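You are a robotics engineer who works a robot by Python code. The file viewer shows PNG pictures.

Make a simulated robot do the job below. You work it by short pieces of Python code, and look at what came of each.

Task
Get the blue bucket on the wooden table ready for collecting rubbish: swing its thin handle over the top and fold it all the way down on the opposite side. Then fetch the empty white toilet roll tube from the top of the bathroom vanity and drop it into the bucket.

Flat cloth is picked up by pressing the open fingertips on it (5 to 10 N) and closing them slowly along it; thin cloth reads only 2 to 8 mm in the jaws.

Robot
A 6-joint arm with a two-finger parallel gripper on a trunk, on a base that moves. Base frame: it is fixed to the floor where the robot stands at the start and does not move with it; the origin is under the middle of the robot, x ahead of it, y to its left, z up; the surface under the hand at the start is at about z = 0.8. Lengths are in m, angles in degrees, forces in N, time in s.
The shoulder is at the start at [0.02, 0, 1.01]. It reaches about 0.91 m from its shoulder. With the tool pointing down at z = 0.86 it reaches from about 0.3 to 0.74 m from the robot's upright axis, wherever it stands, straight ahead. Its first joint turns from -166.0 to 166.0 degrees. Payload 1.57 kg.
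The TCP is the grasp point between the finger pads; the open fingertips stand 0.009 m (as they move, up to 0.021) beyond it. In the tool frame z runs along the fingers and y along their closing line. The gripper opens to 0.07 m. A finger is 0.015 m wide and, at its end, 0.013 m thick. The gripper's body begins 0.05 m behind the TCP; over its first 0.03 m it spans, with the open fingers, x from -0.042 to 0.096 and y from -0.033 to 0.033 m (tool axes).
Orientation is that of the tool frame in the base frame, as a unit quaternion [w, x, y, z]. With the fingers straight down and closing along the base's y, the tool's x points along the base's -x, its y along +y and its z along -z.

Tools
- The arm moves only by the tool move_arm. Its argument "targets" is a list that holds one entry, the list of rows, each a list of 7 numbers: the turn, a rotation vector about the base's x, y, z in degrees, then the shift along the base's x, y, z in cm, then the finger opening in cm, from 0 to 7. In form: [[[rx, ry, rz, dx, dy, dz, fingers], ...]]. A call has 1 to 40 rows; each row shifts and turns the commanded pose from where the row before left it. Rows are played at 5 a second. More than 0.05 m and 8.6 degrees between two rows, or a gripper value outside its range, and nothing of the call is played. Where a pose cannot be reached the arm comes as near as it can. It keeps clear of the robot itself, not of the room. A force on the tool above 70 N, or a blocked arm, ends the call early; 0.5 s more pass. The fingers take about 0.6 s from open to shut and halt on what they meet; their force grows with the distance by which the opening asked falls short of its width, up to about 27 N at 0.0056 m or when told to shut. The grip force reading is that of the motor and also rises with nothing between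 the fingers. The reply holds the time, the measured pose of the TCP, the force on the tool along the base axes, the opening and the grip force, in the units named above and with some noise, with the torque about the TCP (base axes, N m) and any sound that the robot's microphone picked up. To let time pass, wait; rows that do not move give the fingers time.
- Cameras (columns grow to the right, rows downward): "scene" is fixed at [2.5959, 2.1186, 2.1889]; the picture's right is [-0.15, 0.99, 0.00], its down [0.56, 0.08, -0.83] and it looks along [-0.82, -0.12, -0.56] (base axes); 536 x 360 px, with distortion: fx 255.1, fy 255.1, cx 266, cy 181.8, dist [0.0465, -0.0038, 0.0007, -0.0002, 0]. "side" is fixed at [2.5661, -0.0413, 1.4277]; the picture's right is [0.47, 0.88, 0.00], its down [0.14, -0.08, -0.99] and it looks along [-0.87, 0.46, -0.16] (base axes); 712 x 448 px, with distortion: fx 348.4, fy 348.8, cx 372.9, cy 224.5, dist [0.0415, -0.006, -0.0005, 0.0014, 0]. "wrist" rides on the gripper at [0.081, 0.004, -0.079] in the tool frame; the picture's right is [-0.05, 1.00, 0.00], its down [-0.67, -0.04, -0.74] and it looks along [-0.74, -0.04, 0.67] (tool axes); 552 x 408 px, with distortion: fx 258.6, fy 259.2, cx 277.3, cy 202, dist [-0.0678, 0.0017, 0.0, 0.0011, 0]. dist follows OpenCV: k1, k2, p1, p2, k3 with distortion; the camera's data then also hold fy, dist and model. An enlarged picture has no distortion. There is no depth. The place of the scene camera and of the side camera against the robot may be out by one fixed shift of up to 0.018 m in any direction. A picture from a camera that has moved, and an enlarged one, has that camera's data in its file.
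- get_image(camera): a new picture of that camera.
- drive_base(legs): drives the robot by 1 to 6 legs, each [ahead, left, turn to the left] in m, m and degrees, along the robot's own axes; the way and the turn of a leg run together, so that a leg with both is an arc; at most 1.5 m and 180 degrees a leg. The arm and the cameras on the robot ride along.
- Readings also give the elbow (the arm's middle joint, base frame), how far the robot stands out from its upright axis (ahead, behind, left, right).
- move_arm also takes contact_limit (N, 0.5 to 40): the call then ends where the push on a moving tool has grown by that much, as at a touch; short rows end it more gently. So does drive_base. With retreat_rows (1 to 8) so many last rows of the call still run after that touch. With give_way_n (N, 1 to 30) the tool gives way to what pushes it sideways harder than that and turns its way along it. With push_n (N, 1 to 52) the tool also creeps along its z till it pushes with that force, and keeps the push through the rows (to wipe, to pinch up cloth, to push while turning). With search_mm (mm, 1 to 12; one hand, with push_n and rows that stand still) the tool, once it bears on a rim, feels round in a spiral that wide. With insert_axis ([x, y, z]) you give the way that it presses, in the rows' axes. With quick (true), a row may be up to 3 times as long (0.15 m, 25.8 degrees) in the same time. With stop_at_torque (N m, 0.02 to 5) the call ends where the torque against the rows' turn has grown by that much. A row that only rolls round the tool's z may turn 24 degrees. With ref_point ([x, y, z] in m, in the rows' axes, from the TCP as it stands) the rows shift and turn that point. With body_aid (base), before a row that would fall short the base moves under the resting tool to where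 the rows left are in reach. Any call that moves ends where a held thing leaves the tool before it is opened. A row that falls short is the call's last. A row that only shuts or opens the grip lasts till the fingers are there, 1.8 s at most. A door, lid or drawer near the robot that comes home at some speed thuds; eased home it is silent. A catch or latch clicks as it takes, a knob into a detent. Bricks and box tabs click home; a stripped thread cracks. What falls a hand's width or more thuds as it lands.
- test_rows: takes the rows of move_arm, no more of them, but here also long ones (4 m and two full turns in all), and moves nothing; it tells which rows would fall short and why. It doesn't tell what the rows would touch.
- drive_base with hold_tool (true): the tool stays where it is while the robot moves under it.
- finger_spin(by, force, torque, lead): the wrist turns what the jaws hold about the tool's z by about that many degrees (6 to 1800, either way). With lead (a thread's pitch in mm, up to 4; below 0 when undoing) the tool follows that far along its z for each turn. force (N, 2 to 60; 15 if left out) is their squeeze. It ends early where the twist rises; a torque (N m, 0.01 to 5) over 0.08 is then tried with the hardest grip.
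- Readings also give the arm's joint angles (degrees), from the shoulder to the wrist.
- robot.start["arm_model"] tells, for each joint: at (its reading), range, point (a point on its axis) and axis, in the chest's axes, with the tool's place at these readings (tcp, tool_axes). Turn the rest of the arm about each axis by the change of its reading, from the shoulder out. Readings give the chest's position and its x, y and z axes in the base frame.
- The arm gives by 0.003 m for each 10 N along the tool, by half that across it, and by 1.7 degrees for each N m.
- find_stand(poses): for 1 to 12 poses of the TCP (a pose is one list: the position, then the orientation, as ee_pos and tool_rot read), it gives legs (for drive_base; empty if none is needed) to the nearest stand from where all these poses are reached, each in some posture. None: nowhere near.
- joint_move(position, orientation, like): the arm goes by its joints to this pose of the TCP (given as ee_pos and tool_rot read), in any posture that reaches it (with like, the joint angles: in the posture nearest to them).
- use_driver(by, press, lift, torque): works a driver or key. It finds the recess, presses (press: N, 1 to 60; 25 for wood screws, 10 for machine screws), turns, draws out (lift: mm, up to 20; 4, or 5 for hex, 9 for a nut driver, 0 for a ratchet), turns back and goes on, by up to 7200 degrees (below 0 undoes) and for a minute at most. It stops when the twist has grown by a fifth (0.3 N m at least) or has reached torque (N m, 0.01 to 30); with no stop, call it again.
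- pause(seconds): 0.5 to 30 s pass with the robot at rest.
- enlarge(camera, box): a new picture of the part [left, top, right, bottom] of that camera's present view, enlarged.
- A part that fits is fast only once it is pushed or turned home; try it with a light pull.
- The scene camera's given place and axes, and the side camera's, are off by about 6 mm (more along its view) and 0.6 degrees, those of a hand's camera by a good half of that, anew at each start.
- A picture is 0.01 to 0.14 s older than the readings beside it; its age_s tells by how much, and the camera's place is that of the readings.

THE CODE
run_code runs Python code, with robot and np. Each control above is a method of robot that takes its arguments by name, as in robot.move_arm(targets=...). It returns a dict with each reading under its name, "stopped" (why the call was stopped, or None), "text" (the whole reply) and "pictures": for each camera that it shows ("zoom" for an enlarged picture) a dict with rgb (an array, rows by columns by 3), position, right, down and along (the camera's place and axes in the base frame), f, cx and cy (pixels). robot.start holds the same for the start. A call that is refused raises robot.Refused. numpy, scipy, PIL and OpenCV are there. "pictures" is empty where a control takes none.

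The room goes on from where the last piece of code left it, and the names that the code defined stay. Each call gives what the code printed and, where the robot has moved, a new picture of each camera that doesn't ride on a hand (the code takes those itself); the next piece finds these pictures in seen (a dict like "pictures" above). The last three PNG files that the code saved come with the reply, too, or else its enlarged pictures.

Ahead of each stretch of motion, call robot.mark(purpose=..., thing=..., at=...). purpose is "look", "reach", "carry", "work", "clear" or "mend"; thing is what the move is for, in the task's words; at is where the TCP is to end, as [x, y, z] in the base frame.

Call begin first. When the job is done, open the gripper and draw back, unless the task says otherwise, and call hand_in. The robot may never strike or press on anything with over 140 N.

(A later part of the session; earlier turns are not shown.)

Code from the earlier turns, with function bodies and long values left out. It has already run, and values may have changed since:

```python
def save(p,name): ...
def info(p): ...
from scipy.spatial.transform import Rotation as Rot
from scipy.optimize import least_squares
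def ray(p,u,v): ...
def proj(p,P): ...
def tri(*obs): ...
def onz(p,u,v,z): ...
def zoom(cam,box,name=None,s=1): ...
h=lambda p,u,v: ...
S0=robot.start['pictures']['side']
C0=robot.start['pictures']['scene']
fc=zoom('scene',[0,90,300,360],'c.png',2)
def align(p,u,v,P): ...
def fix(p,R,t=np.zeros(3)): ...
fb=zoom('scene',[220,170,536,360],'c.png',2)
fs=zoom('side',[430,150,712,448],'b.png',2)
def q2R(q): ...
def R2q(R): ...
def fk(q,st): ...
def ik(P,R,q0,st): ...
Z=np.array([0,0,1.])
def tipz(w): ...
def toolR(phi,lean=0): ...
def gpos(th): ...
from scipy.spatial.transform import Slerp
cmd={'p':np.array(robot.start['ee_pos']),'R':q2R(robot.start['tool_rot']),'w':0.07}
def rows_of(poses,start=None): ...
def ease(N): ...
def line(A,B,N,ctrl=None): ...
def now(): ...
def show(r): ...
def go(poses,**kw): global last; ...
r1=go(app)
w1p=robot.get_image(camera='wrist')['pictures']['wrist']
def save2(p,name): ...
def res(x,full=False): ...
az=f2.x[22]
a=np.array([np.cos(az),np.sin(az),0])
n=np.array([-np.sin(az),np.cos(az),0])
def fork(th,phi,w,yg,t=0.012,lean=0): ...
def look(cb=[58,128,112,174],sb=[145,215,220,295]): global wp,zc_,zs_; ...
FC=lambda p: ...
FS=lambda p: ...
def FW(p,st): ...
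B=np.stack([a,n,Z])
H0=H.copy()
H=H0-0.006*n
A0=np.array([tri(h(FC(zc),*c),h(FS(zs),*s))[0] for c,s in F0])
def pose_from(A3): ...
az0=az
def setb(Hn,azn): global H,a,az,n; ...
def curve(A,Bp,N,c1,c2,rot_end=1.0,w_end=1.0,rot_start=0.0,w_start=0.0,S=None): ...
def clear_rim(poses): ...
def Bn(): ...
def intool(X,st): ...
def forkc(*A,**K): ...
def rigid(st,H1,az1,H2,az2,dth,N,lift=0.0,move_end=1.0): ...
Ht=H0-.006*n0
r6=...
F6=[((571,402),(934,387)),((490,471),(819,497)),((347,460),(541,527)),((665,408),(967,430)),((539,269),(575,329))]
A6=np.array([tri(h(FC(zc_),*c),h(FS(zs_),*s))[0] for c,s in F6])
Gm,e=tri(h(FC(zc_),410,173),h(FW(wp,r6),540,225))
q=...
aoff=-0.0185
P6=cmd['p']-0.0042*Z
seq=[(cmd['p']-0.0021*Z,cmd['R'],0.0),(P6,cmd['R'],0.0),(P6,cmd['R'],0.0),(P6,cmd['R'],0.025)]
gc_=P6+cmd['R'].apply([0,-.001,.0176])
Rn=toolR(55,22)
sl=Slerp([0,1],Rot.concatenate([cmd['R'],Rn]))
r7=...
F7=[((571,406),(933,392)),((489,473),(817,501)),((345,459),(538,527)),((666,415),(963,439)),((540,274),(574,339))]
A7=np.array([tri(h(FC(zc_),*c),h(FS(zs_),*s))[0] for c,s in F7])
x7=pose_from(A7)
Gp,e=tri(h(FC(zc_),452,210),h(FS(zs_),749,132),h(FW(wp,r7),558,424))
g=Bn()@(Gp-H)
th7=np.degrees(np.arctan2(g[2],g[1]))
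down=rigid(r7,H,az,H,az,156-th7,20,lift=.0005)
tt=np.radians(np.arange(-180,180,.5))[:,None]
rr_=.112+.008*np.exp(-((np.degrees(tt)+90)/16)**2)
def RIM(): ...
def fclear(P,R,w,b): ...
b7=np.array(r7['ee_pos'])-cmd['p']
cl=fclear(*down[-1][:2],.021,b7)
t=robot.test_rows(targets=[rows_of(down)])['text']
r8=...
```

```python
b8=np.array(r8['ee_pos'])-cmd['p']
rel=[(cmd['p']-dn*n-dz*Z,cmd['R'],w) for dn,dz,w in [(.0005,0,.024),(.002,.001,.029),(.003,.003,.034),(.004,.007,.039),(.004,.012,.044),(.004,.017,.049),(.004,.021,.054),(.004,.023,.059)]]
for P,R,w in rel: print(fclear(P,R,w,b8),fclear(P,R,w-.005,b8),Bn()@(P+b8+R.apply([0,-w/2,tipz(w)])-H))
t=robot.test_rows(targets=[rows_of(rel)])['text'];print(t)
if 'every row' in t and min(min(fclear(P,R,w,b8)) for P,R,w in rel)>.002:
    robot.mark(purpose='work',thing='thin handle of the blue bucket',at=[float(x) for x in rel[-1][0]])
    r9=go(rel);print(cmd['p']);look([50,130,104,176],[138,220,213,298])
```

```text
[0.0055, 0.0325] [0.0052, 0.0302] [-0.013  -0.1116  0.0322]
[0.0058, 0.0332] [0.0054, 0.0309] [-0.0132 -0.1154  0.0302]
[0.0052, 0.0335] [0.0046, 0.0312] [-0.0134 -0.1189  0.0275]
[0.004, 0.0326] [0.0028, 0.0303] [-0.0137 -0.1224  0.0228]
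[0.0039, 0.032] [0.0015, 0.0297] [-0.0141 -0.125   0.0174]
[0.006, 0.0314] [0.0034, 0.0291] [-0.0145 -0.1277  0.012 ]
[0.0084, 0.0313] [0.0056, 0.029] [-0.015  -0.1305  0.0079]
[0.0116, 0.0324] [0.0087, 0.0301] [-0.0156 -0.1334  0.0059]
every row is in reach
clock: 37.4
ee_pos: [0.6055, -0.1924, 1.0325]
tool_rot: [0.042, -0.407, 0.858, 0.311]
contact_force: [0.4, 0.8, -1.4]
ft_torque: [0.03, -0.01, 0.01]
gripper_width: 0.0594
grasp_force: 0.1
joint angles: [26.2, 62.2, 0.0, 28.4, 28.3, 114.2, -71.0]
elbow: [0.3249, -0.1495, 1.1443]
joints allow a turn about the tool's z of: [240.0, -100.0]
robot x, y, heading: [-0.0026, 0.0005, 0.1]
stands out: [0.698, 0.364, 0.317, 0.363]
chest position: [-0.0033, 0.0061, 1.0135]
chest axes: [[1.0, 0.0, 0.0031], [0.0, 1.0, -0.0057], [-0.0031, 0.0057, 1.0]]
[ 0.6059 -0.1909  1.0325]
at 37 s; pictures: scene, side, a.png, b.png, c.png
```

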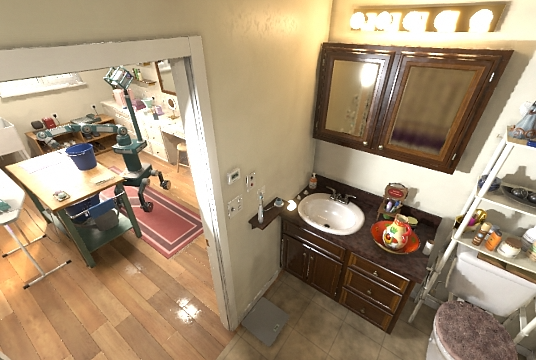

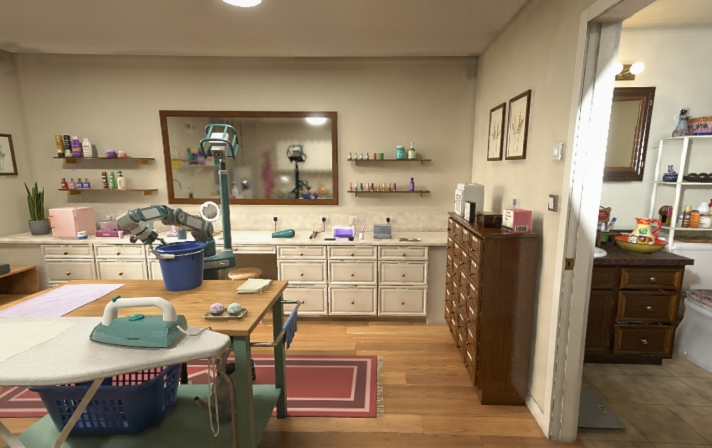

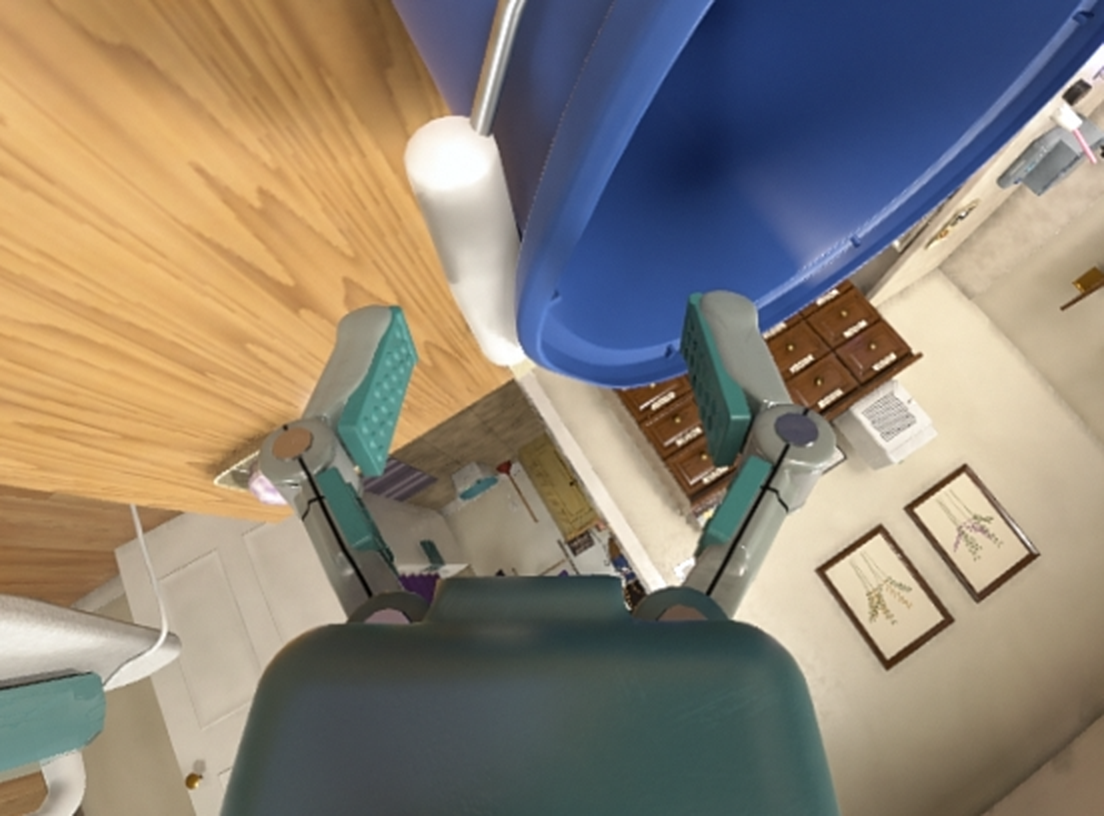

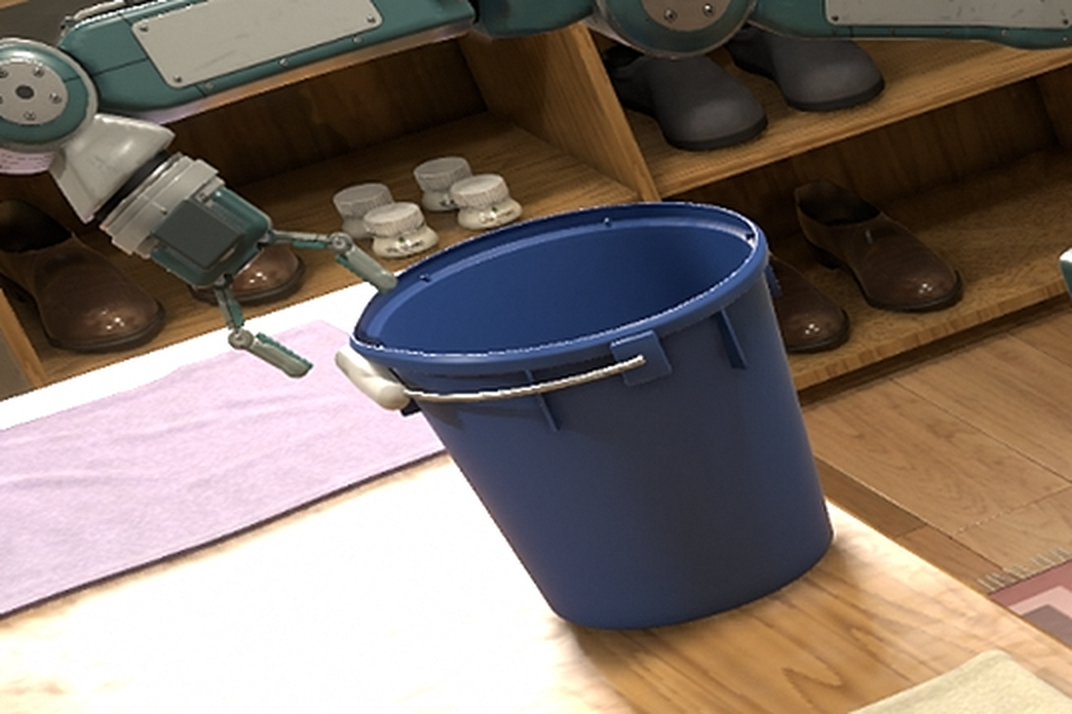

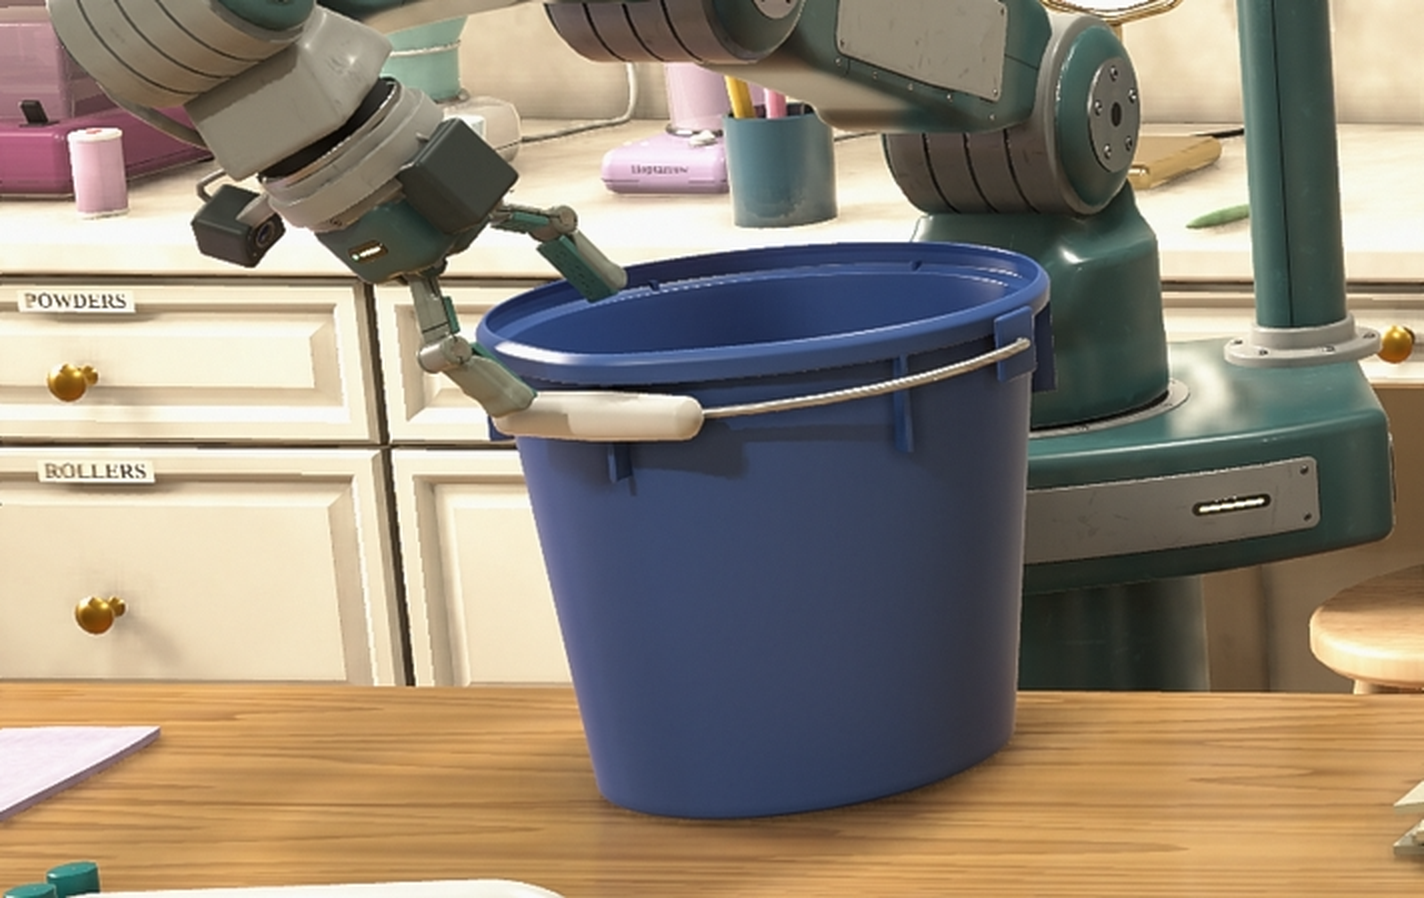

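```python
F9=[((642,359),(1025,343)),((555,429),(904,451)),((403,416),(621,481)),((741,366),(1054,389)),((608,222),(657,286))]
A9=np.array([tri(h(FC(zc_),*c),h(FS(zs_),*s))[0] for c,s in F9])
x9=pose_from(A9);setb(H0+[x9[0],x9[1],0],az0+x9[2]);Hf=H.copy()
Gp,e=tri(h(FC(zc_),396,397),h(FS(zs_),690,417));g=Bn()@(Gp-H);print('grip+',g,np.degrees(np.arctan2(g[2],g[1])),e)
w9p=wp
zd=zoom('wrist',[40,180,340,400],'a.png',2)
zd2=zoom('wrist',[170,180,340,300],'b.png',2)
zd3=zoom('side',[520,0,712,448],'c.png',2)
```

```text
[-0.0015 -0.0014  0.    ] 0.6255333050477181 0.0022580118171046312
grip+ [ 0.0405 -0.118  -0.0056] -177.27230673451558 [0.00016182106147243872, 0.00016182106147254635]
at 37 s; pictures: a.png, b.png, c.png
```

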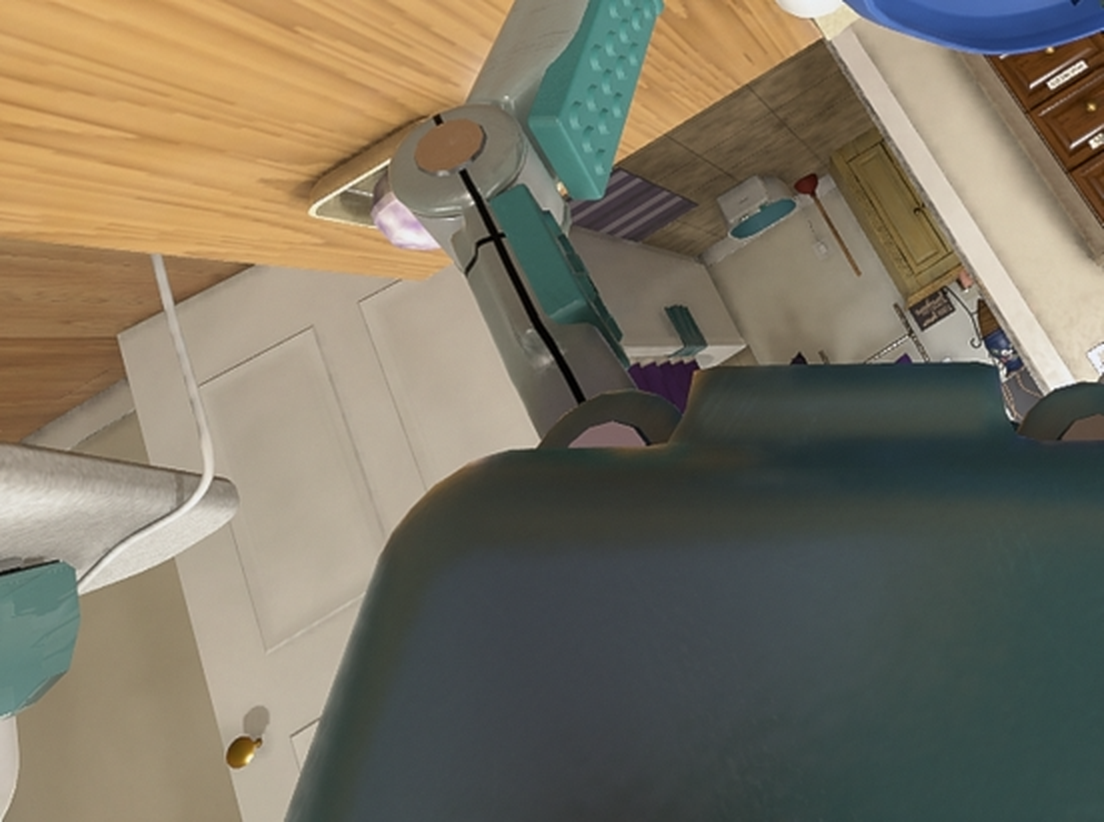

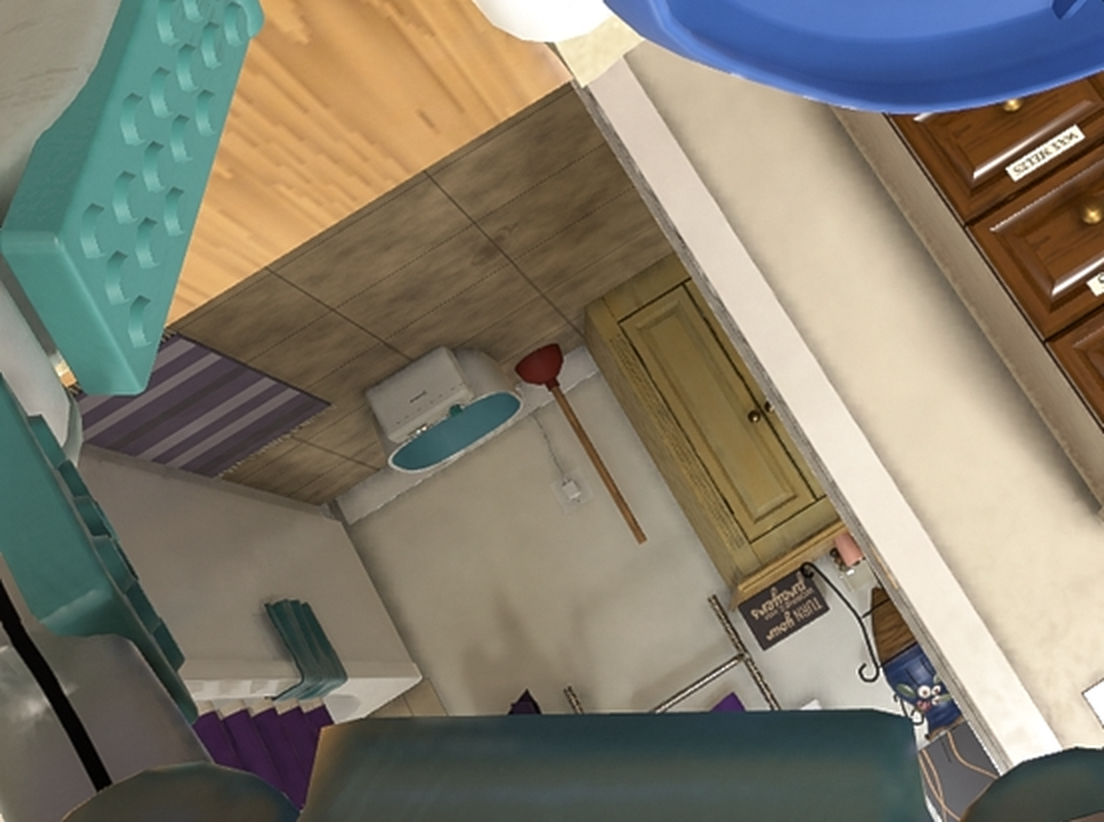

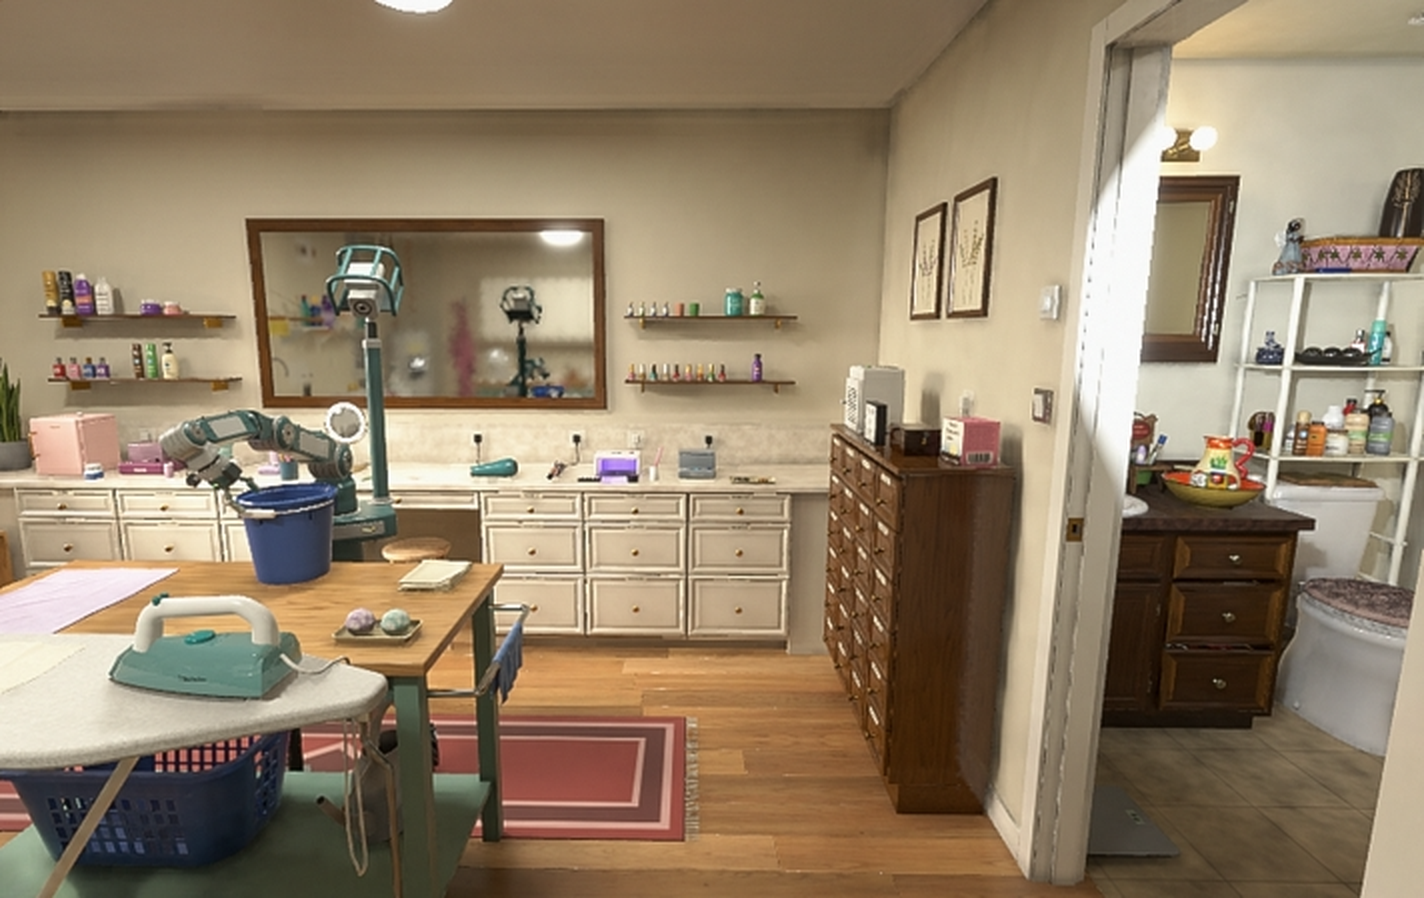

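```python
ra=np.radians(61.3);U=np.array([np.cos(ra),np.sin(ra),0]);V=np.array([-np.sin(ra),np.cos(ra),0]);M=np.stack([U,V,Z])
def pr(p,d,z=0):
    for k,uv in d.items(): print(k,(M@onz(*h(p,*uv),z)).round(3))
pr(FS(fs),dict(dr_front=(640,768),dr_back=(770,768),casing=(835,868),jamb=(875,875),jamb_in=(918,868),scale_a=(1060,832),scale_b=(975,730),van_r=(1168,641),toilet=(1365,683),leg1=(50,810),rug=(325,808),counter=(480,530)))
print('-- scene')
pr(FC(fc),dict(jamb_in=(635,640),jamb_out=(607,625),leg1=(385,393),leg2=(266,470),scale_a=(732,682),scale_b=(786,603),rug=(462,448),iron1=(212,453),iron2=(100,517),stool=(486,220)))
pr(FC(fc),dict(t1=(346,236),t2=(166,318)),.8)
pr(FC(fb),dict(rackleg=(655,565),toilet=(705,714)))
pr(FC(fb),dict(toiletlid=(760,660),toiletlid2=(1000,700)),.42)
print('-- wrist')
pr(FW(zd,r9),dict(door_free=(118,335),door_b=(255,265),wall=(22,443)))
pr(FW(zd2,r9),dict(cab=(588,305),cab2=(672,250),spa1=(445,348),spa2=(366,392),plunger=(550,345),tub1=(335,505),tub2=(90,450),mat1=(333,404),mat2=(170,330)))
def onU(p,u,v,U0):
    o,d=ray(*h(p,u,v));return M@(o+d*(U0-o@U)/(d@U))
for U0 in (2.0,2.05,2.1,2.2): print(U0,'side',onU(FS(fs),1380,630,U0),'scene',onU(FC(fc),40,680,U0),'wrist',onU(FW(w1p,r1),545,505,U0))
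print('towel bar',M@tri(h(FS(fs),90,465),h(FC(fc),345,274))[0])
print('cams',M@S0['position'],M@C0['position'])
zt=zoom('scene',[385,200,475,285],'a.png',2);zt2=zoom('scene',[415,234,442,260],'b.png',2);zt3=zoom('side',[635,212,700,270],'c.png',2)
```

```text
dr_front [ 1.807 -0.319  0.   ]
dr_back [ 2.069 -0.314  0.   ]
casing [ 2.077 -0.579  0.   ]
jamb [ 2.139 -0.594  0.   ]
jamb_in [ 2.223 -0.576  0.   ]
scale_a [ 2.533 -0.482  0.   ]
scale_b [ 2.553 -0.182  0.   ]
van_r [3.229 0.178 0.   ]
toilet [ 3.544  0.009 -0.   ]
leg1 [ 0.649 -0.463  0.   ]
rug [ 1.173 -0.447  0.   ]
counter [1.628 0.757 0.   ]
-- scene
jamb_in [ 2.219 -0.58   0.   ]
jamb_out [ 2.117 -0.599  0.   ]
leg1 [ 0.63  -0.467  0.   ]
leg2 [ 0.633 -0.967  0.   ]
scale_a [ 2.529 -0.498  0.   ]
scale_b [ 2.53  -0.206  0.   ]
rug [ 1.157 -0.449  0.   ]
iron1 [ 0.373 -1.058  0.   ]
iron2 [ 0.359 -1.425  0.   ]
stool [-0.2   0.69  0.  ]
t1 [ 0.675 -0.403  0.8  ]
t2 [ 0.669 -0.993  0.8  ]
rackleg [3.343 0.359 0.   ]
toilet [3.504 0.084 0.   ]
toiletlid [ 3.488 -0.022  0.42 ]
toiletlid2 [3.829 0.153 0.42 ]
-- wrist
door_free [ 1.852 -2.344  0.   ]
door_b [ 1.902 -2.034  0.   ]
wall [ 2.062 -2.838  0.   ]
cab [ 3.69  -0.798  0.   ]
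cab2 [ 3.671 -0.567  0.   ]
spa1 [ 3.395 -1.092  0.   ]
spa2 [ 3.365 -1.276  0.   ]
plunger [ 3.808 -0.929  0.   ]
tub1 [ 4.008 -1.597  0.   ]
tub2 [ 2.808 -1.643  0.   ]
mat1 [ 3.317 -1.338  0.   ]
mat2 [ 2.536 -1.347  0.   ]
2.0 side [ 2.     -1.4914  0.9838] scene [ 2.     -1.4889  1.1049] wrist [ 2.     -1.3849  0.3548]
2.05 side [ 2.05   -1.4432  0.9564] scene [ 2.05   -1.4785  1.154 ] wrist [ 2.05   -1.4136  0.3359]
2.1 side [ 2.1   -1.395  0.929] scene [ 2.1    -1.4681  1.2032] wrist [ 2.1    -1.4423  0.3171]
2.2 side [ 2.2    -1.2986  0.8743] scene [ 2.2    -1.4474  1.3016] wrist [ 2.2    -1.4996  0.2794]
towel bar [ 0.7537 -0.4811  0.7022]
cams [ 1.1961 -2.2707  1.4277] [ 3.1049 -1.2596  2.1889]
at 37 s; pictures: a.png, b.png, c.png
```

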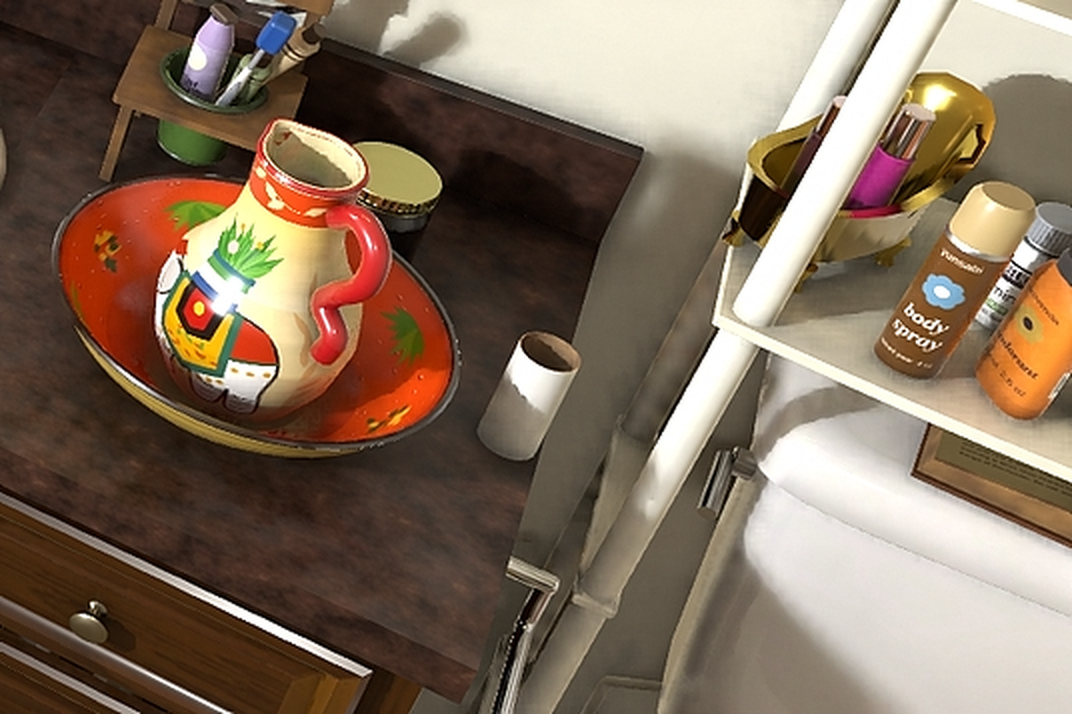

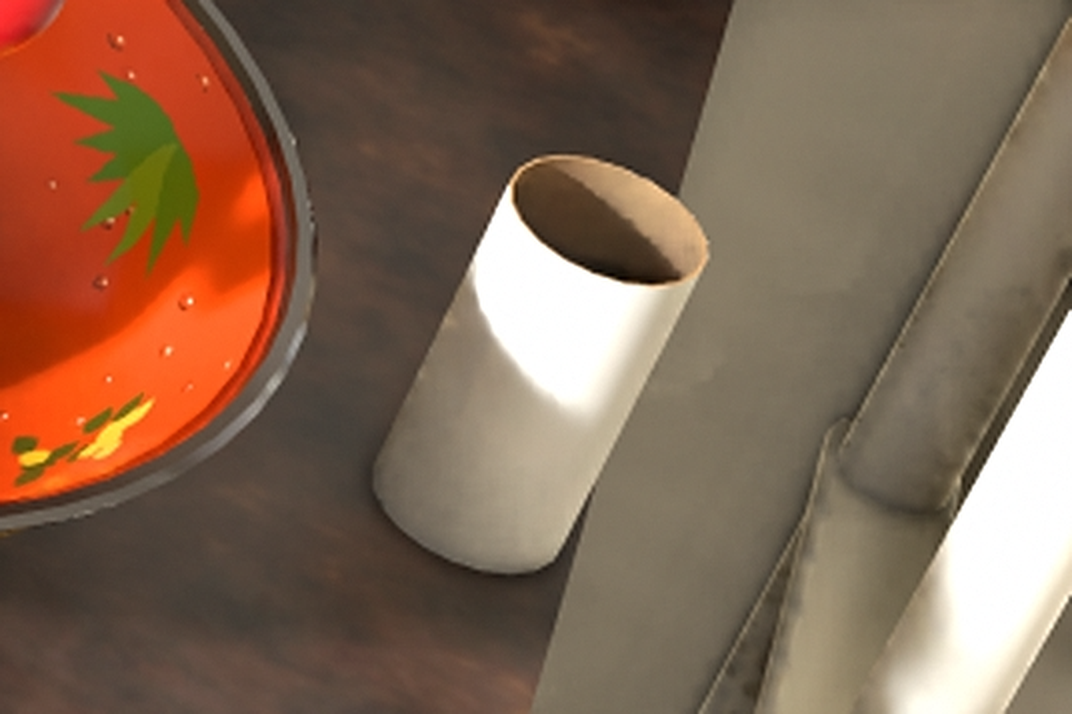

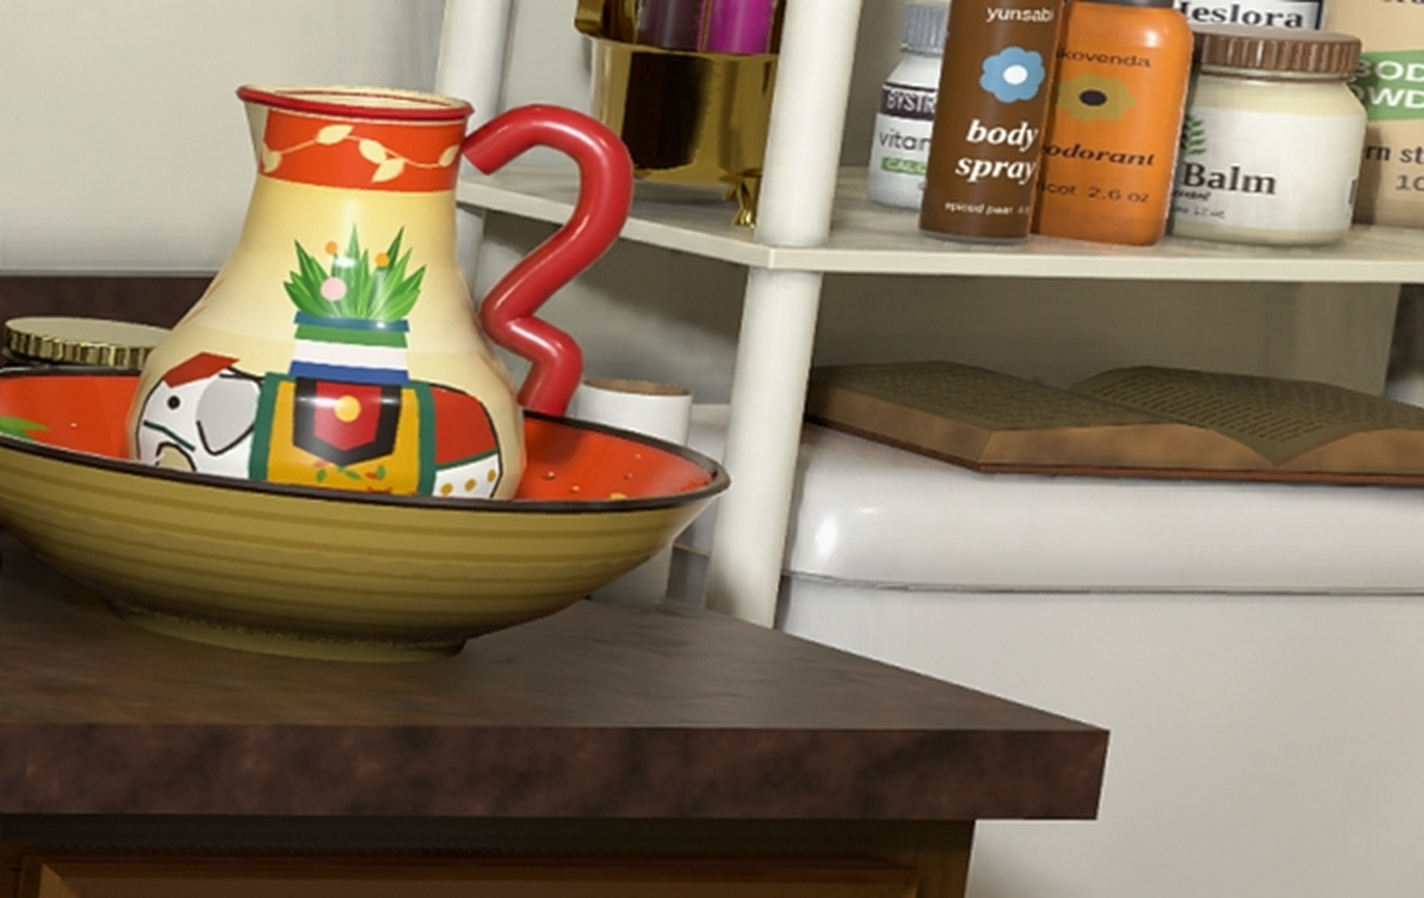

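```python
for k,(c,s) in dict(tube_top=((550,352),(635,387)),tube_bot=((508,440),(615,600)),corner=((476,671),(1109,731)),shelf=((716,320),(770,250)),post=((757,308),(792,240)),jug_top=((313,155),(360,98)),jug_handle=((377,250),(612,165)),bowl=((258,312),(310,440))).items():
    X,e=tri(h(FC(zt),*c),h(FS(zt3),*s));print(k,X.round(3),(M@X).round(3),round(e[0],4))
Tt,_=tri(h(FC(zt2),610,220),h(FS(zt3),635,387))
Q=np.array([onz(*h(FC(zt2),u,v),Tt[2])[:2] for u,v in [(511,190),(560,155),(640,177),(708,250),(660,286),(580,263)]]);s=least_squares(lambda x:np.linalg.norm(Q-x[:2],axis=1)-x[2],[*Tt[:2],.02]);print('tube',s.x,Tt)
for zb in (.89,.9):
  Q=np.array([(M@onz(*h(FC(zt),u,v),zb))[:2] for u,v in [(53,250),(150,176),(420,280),(461,370),(400,440),(300,447),(150,390)]]);s=least_squares(lambda x:np.linalg.norm(Q-x[:2],axis=1)-x[2],[3,.3,.15]);print('bowl',s.x)
z1=zoom('scene',[95,150,180,220],'a.png',2);z2=zoom('side',[180,115,260,290],'b.png',2);z3=zoom('scene',[400,280,536,360],'c.png',2)
```

```text
tube_top [1.271 2.991 0.909] [3.234 0.321 0.909] 0.0026
tube_bot [1.273 2.992 0.807] [3.236 0.32  0.807] 0.001
corner [1.5   2.893 0.809] [3.258 0.073 0.809] 0.0024
shelf [1.278 3.087 0.966] [3.321 0.361 0.966] 0.004
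post [1.27  3.119 0.97 ] [3.345 0.383 0.97 ] 0.0003
jug_top [1.238 2.787 1.057] [3.039 0.253 1.057] 0.0012
jug_handle [1.323 2.814 1.039] [3.103 0.19  1.039] 0.0023
bowl [1.238 2.787 0.895] [3.039 0.252 0.895] 0.0056
tube [1.2748 2.9911 0.0204] [1.271  2.9918 0.9086]
bowl [3.0346 0.2592 0.1509]
bowl [3.0351 0.2475 0.1498]
at 37 s; pictures: a.png, b.png, c.png
```

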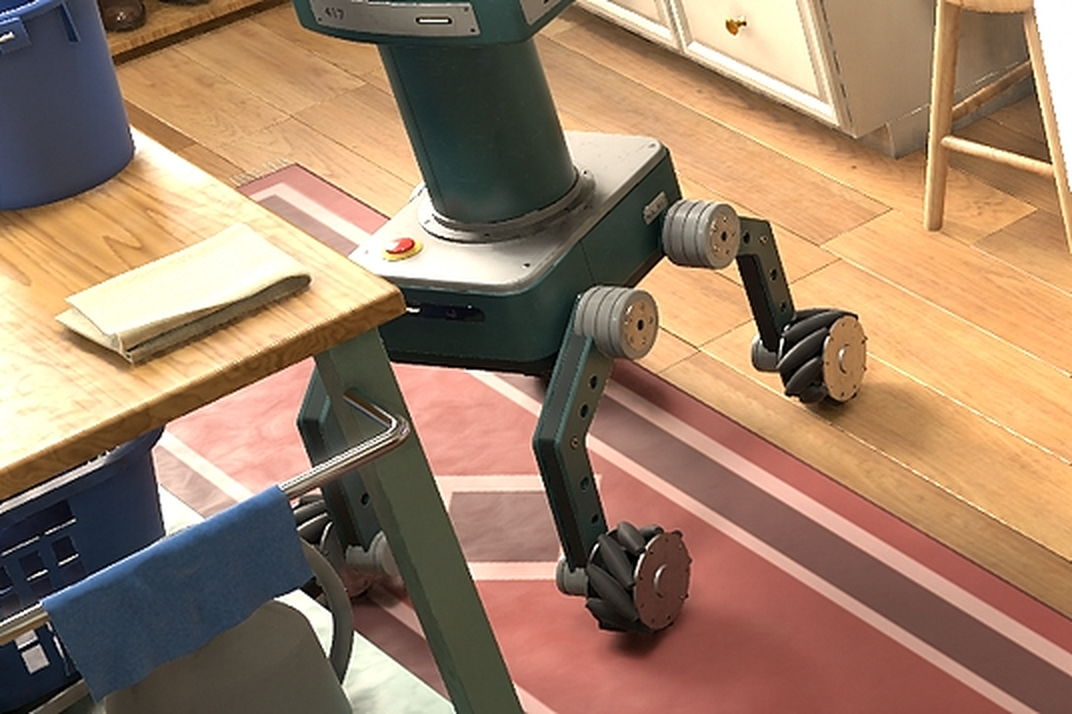

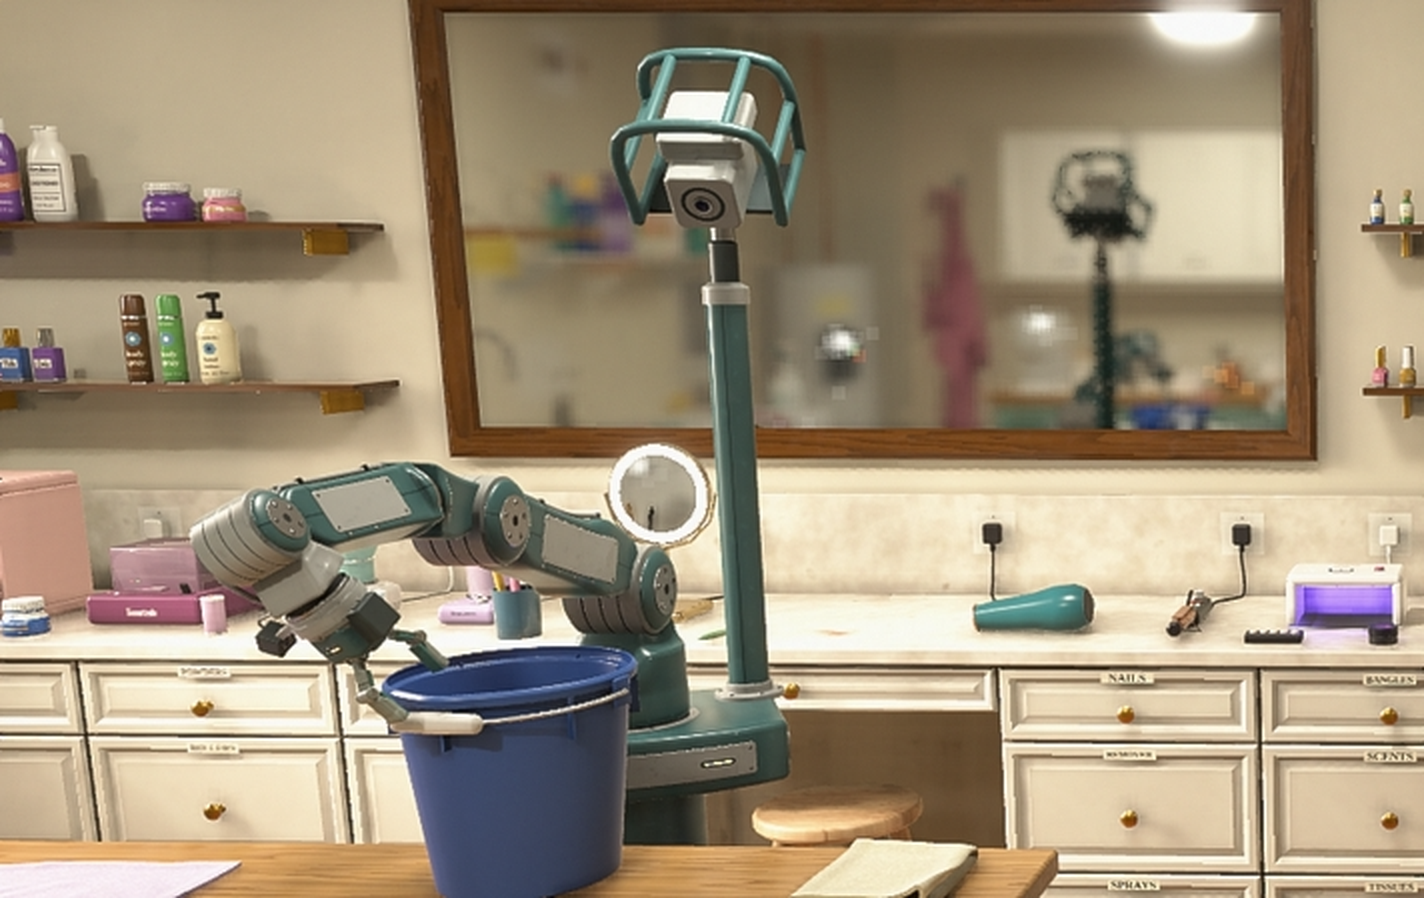

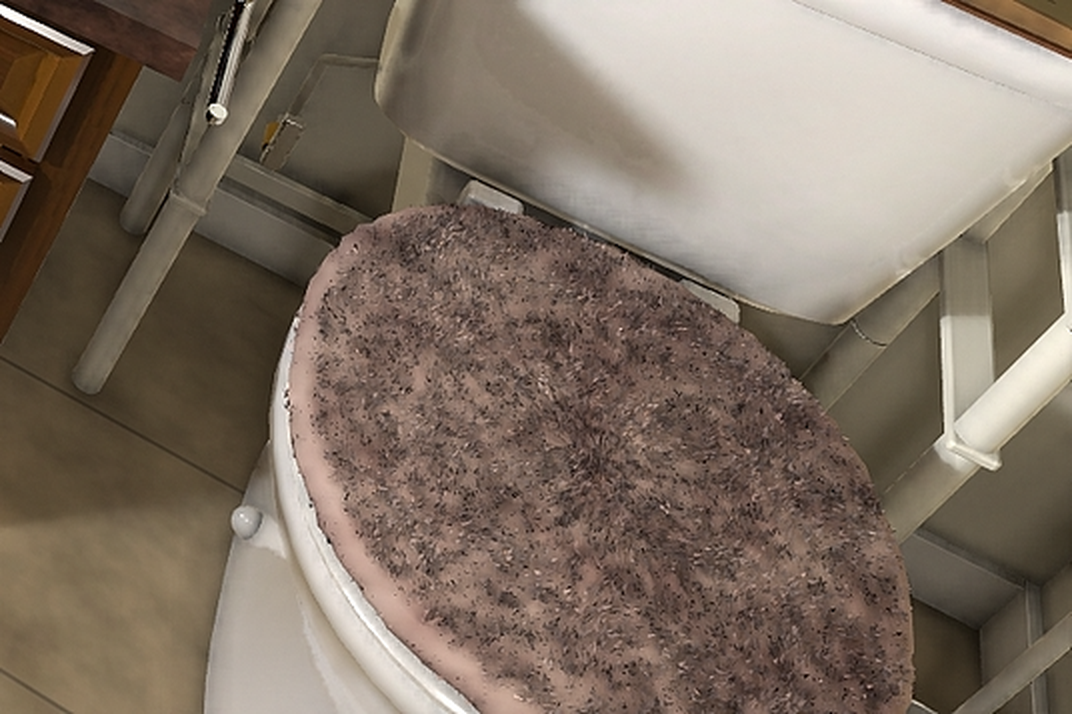

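```python
def poly(pts,closed=True):
    pts=np.array(pts,float);out=[]
    for p,q in zip(pts,np.roll(pts,-1,0) if closed else pts[1:]):
        k=max(2,int(np.linalg.norm(q-p)/.03));out.append(p+(q-p)*np.linspace(0,1,k)[:,None])
    return np.vstack(out)
box=lambda u0,u1,v0,v1:poly([(u0,v0),(u1,v0),(u1,v1),(u0,v1)])
e_=np.linspace(0,2*np.pi,60)
OB=dict(tableleg=box(.6,.675,-1,-.43),bar=box(.65,.77,-.95,-.47),dresser=box(1.75,2.07,-.33,.6),wallL=box(2.075,2.225,-.605,.7),wallR=box(2.075,2.225,-2.5,-1.445),door=poly([(1.98,-1.44),(2.04,-1.45),(1.89,-2.35),(1.84,-2.34)]),
 scale=box(2.24,2.55,-.5,-.18),vanity=box(2.2,3.26,.06,.6),toilet=np.stack([3.63+.21*np.cos(e_),.16+.28*np.sin(e_)],1),cab=box(3.65,4,-.8,-.3),spa=box(3.35,3.9,-1.32,-1.03),tub=box(2.2,4,-2,-1.6),counter=box(-1,2,.68,1),iron=box(-1,.7,-1.5,-1.05))
def step(p,leg,s=1):
    t=np.radians(leg[2])*s;v=np.array(leg[:2])*s
    d=v if abs(t)<1e-6 else np.array([[np.sin(t),np.cos(t)-1],[1-np.cos(t),np.sin(t)]])@v/t
    c,sn=np.cos(np.radians(p[2])),np.sin(np.radians(p[2]));return np.array([p[0]+c*d[0]-sn*d[1],p[1]+sn*d[0]+c*d[1],p[2]+leg[2]*s])
def leg_to(p,q):
    c,sn=np.cos(np.radians(p[2])),np.sin(np.radians(p[2]));d=np.array([[c,sn],[-sn,c]])@(np.array(q[:2])-p[:2]);t=np.radians(q[2]-p[2])
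    v=d if abs(t)<1e-6 else np.linalg.solve(np.array([[np.sin(t),np.cos(t)-1],[1-np.cos(t),np.sin(t)]])/t,d)
    return [float(v[0]),float(v[1]),float(q[2]-p[2])]
def clear_at(p):
    c,sn=np.cos(np.radians(p[2])),np.sin(np.radians(p[2]));o=[]
    for k,Q in OB.items():
        d=np.abs((Q-p[:2])@np.array([[c,-sn],[sn,c]]))-[.245,.2];o.append((round(float(np.linalg.norm(np.maximum(d,0),axis=1).min()-.12),3),k))
    return min(o)
def room(st):
    x,y,hd=st['robot x, y, heading'];return np.array([*(M@[x,y,0])[:2],hd-61.3])
def plan(p,ws):
    legs=[]
    for q in ws:
        l=leg_to(p,q);legs.append(l);print(np.round(l,3),min(clear_at(step(p,l,s)) for s in np.linspace(0,1,30)));p=np.array(q,float)
    return legs
W=[(.98,.06,-50),(1.30,-.50,-50),(1.63,-1.025,0),(2.58,-1.015,0),(3.04,-.56,88),(3.05,-.38,88)]
legs=plan(room(r9),W)
```

```text
[ 0.508  0.843 11.2  ] (0.01, 'tableleg')
[ 0.635 -0.115  0.   ] (0.085, 'bar')
[ 0.538 -0.347 50.   ] (0.101, 'bar')
[0.95 0.01 0.  ] (0.091, 'wallL')
[ 0.715  0.009 88.   ] (0.082, 'spa')
[ 0.18  -0.004  0.   ] (0.068, 'vanity')
at 37 s; pictures: none, as the robot has not moved
```

```python
from scipy.optimize import minimize
ALL=np.vstack(list(OB.values()))
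def cl_fast(p):
    c,sn=np.cos(np.radians(p[2])),np.sin(np.radians(p[2]));d=np.abs((ALL-p[:2])@np.array([[c,-sn],[sn,c]]))-[.245,.2]
    return np.linalg.norm(np.maximum(d,0),axis=1).min()-.12
def opt(p0,W):
    def cost(x):
        ws=list(x.reshape(-1,3)*[1,1,100])+[np.array(W[-1],float)];p=p0;J=0
        for q in ws:
            l=leg_to(p,q);J+=np.hypot(l[0],l[1])+.15*abs(np.radians(l[2]))+.3*l[1]**2+.05*np.radians(l[2])**2/np.hypot(l[0],l[1])+50*max(0,np.hypot(l[0],l[1])-1.4)**2
            J+=60*sum(max(0,.135-cl_fast(step(p,l,s)))**2 for s in np.linspace(0,1,14));p=q
        return J
    s=minimize(cost,(np.array(W[:-1],float)/[1,1,100]).ravel(),method='BFGS',options=dict(maxiter=40,eps=1e-4))
    return [tuple(np.round(w,3)) for w in s.x.reshape(-1,3)*[1,1,100]]+[W[-1]]
W1=opt(room(r9),[(.85,.16,-40),(1.30,-.50,-60),(1.63,-1.025,0)]);print(W1);l1=plan(room(r9),W1)
W2=opt(np.array(W1[-1],float),[(2.55,-1.015,0),(3.0,-.6,80),(3.05,-.39,88)]);print(W2);l2=plan(np.array(W1[-1],float),W2)
def downR(hd,pitch):
    return Rot.from_euler('z',hd,degrees=True)*Rot.from_euler('y',-(90-pitch),degrees=True)*q2R([0,0,1,0])
trav=(np.array([.36,-.05,1.14]),downR(0,75),.062)
ret=curve(now(),trav,16,cmd['p']+[-.01,-.005,.09],trav[0]+[.1,-.06,.0],rot_start=.05)
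rr=np.array(rows_of(ret));print(np.linalg.norm(rr[:,:3],axis=1).max(),np.linalg.norm(rr[:,3:6],axis=1).max())
print([min(fclear(P,R,w,b8)) for P,R,w in ret])
print(robot.test_rows(targets=[rows_of(ret)])['text'])
```

```text
[(np.float64(1.002), np.float64(0.135), np.float64(-70.989)), (np.float64(1.356), np.float64(-0.555), np.float64(-56.439)), (1.63, -1.025, 0)]
[ 0.286  0.972 -9.789] (0.119, 'tableleg')
[ 0.778  0.012 14.55 ] (0.126, 'bar')
[ 0.483 -0.296 56.439] (0.119, 'door')
[(np.float64(2.672), np.float64(-1.025), np.float64(0.009)), (np.float64(2.725), np.float64(-0.925), np.float64(22.333)), (3.05, -0.39, 88)]
[ 1.042 -0.     0.009] (0.095, 'door')
[ 0.072  0.088 22.324] (0.14, 'scale')
[ 0.66   0.041 65.667] (0.078, 'vanity')
6.131755161227745 3.3599204679849834
[0.0161, 0.0165, 0.018, 0.0249, 0.0343, 0.0467, 0.0638, 0.0829, 0.0977, 0.1019, 0.0998, 0.0997, 0.1037, 0.1094, 0.1133, 0.1148]
every row is in reach
at 37 s; pictures: scene, side
```

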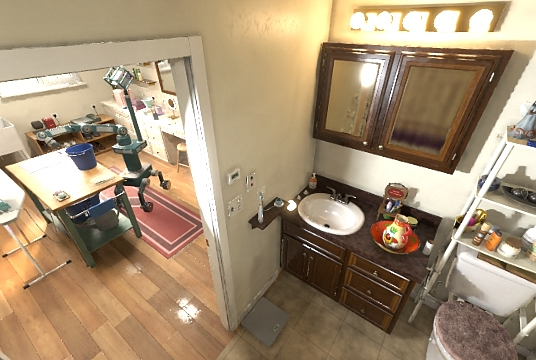

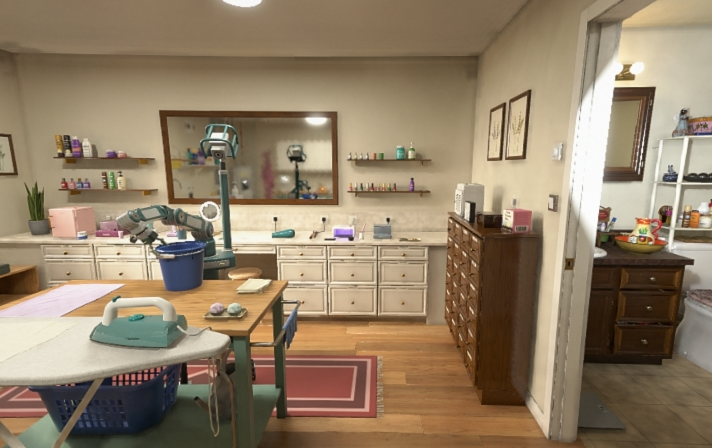

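```python
robot.mark(purpose='clear',thing='thin handle of the blue bucket',at=[float(x) for x in trav[0]])
r10=go(ret)
def drive(legs,**kw):
    global last
    r=robot.drive_base(legs=legs,**kw);last=r;cmd.update(p=np.array(r['ee_pos']),R=q2R(r['tool_rot']));print(r['text']);print('room',room(r));return r
l1=plan(room(r10),[(1.0,.16,-61.2),(1.35,-.54,-61.2),(1.62,-1.025,0)])
robot.mark(purpose='reach',thing='empty white toilet roll tube',at=[1.272,2.992,.89])
r11=drive(l1)
wp=robot.get_image(camera='wrist')['pictures']['wrist'];save2(wp,'a.png')
```

```text
clock: 41.6
ee_pos: [0.3606, -0.0511, 1.1395]
tool_rot: [0.132, -0.001, 0.991, 0.001]
contact_force: [-0.3, -0.5, -0.1]
ft_torque: [-0.02, -0.02, -0.01]
gripper_width: 0.0626
grasp_force: 0.1
joint angles: [11.6, -14.5, 0.0, 118.7, 4.0, 61.4, -13.1]
elbow: [-0.0326, 0.0092, 1.3708]
joints allow a turn about the tool's z of: [180.0, -160.0]
robot x, y, heading: [-0.0026, 0.0005, 0.1]
stands out: [0.385, 0.364, 0.318, 0.321]
chest position: [-0.0046, 0.0064, 1.0141]
chest axes: [[1.0, 0.0, 0.0044], [0.0, 1.0, -0.0068], [-0.0044, 0.0068, 1.0]]
[ 0.344  0.953 -0.   ] (0.089, 'counter')
[ 0.782 -0.031  0.   ] (0.089, 'counter')
[ 0.503 -0.294 61.2  ] (0.124, 'door')
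clock: 53.6
ee_pos: [1.8873, 1.2233, 1.1379]
tool_rot: [0.112, -0.512, 0.849, 0.07]
contact_force: [-0.5, 0.1, -0.6]
ft_torque: [0.01, -0.01, -0.03]
gripper_width: 0.0626
grasp_force: 0.1
joint angles: [10.4, -15.4, 0.0, 119.0, 3.3, 61.7, -11.7]
elbow: [1.6462, 0.8976, 1.3696]
robot x, y, heading: [1.6713, 0.927, 62.3]
stands out: [0.387, 0.354, 0.325, 0.325]
chest position: [1.6711, 0.9256, 1.008]
chest axes: [[0.4683, 0.8835, -0.0005], [-0.8835, 0.4683, -0.0004], [-0.0001, 0.0006, 1.0]]
cut short: leg 3
room [ 1.6157 -1.0208  1.    ]
at 54 s; pictures: scene, side, a.png
```

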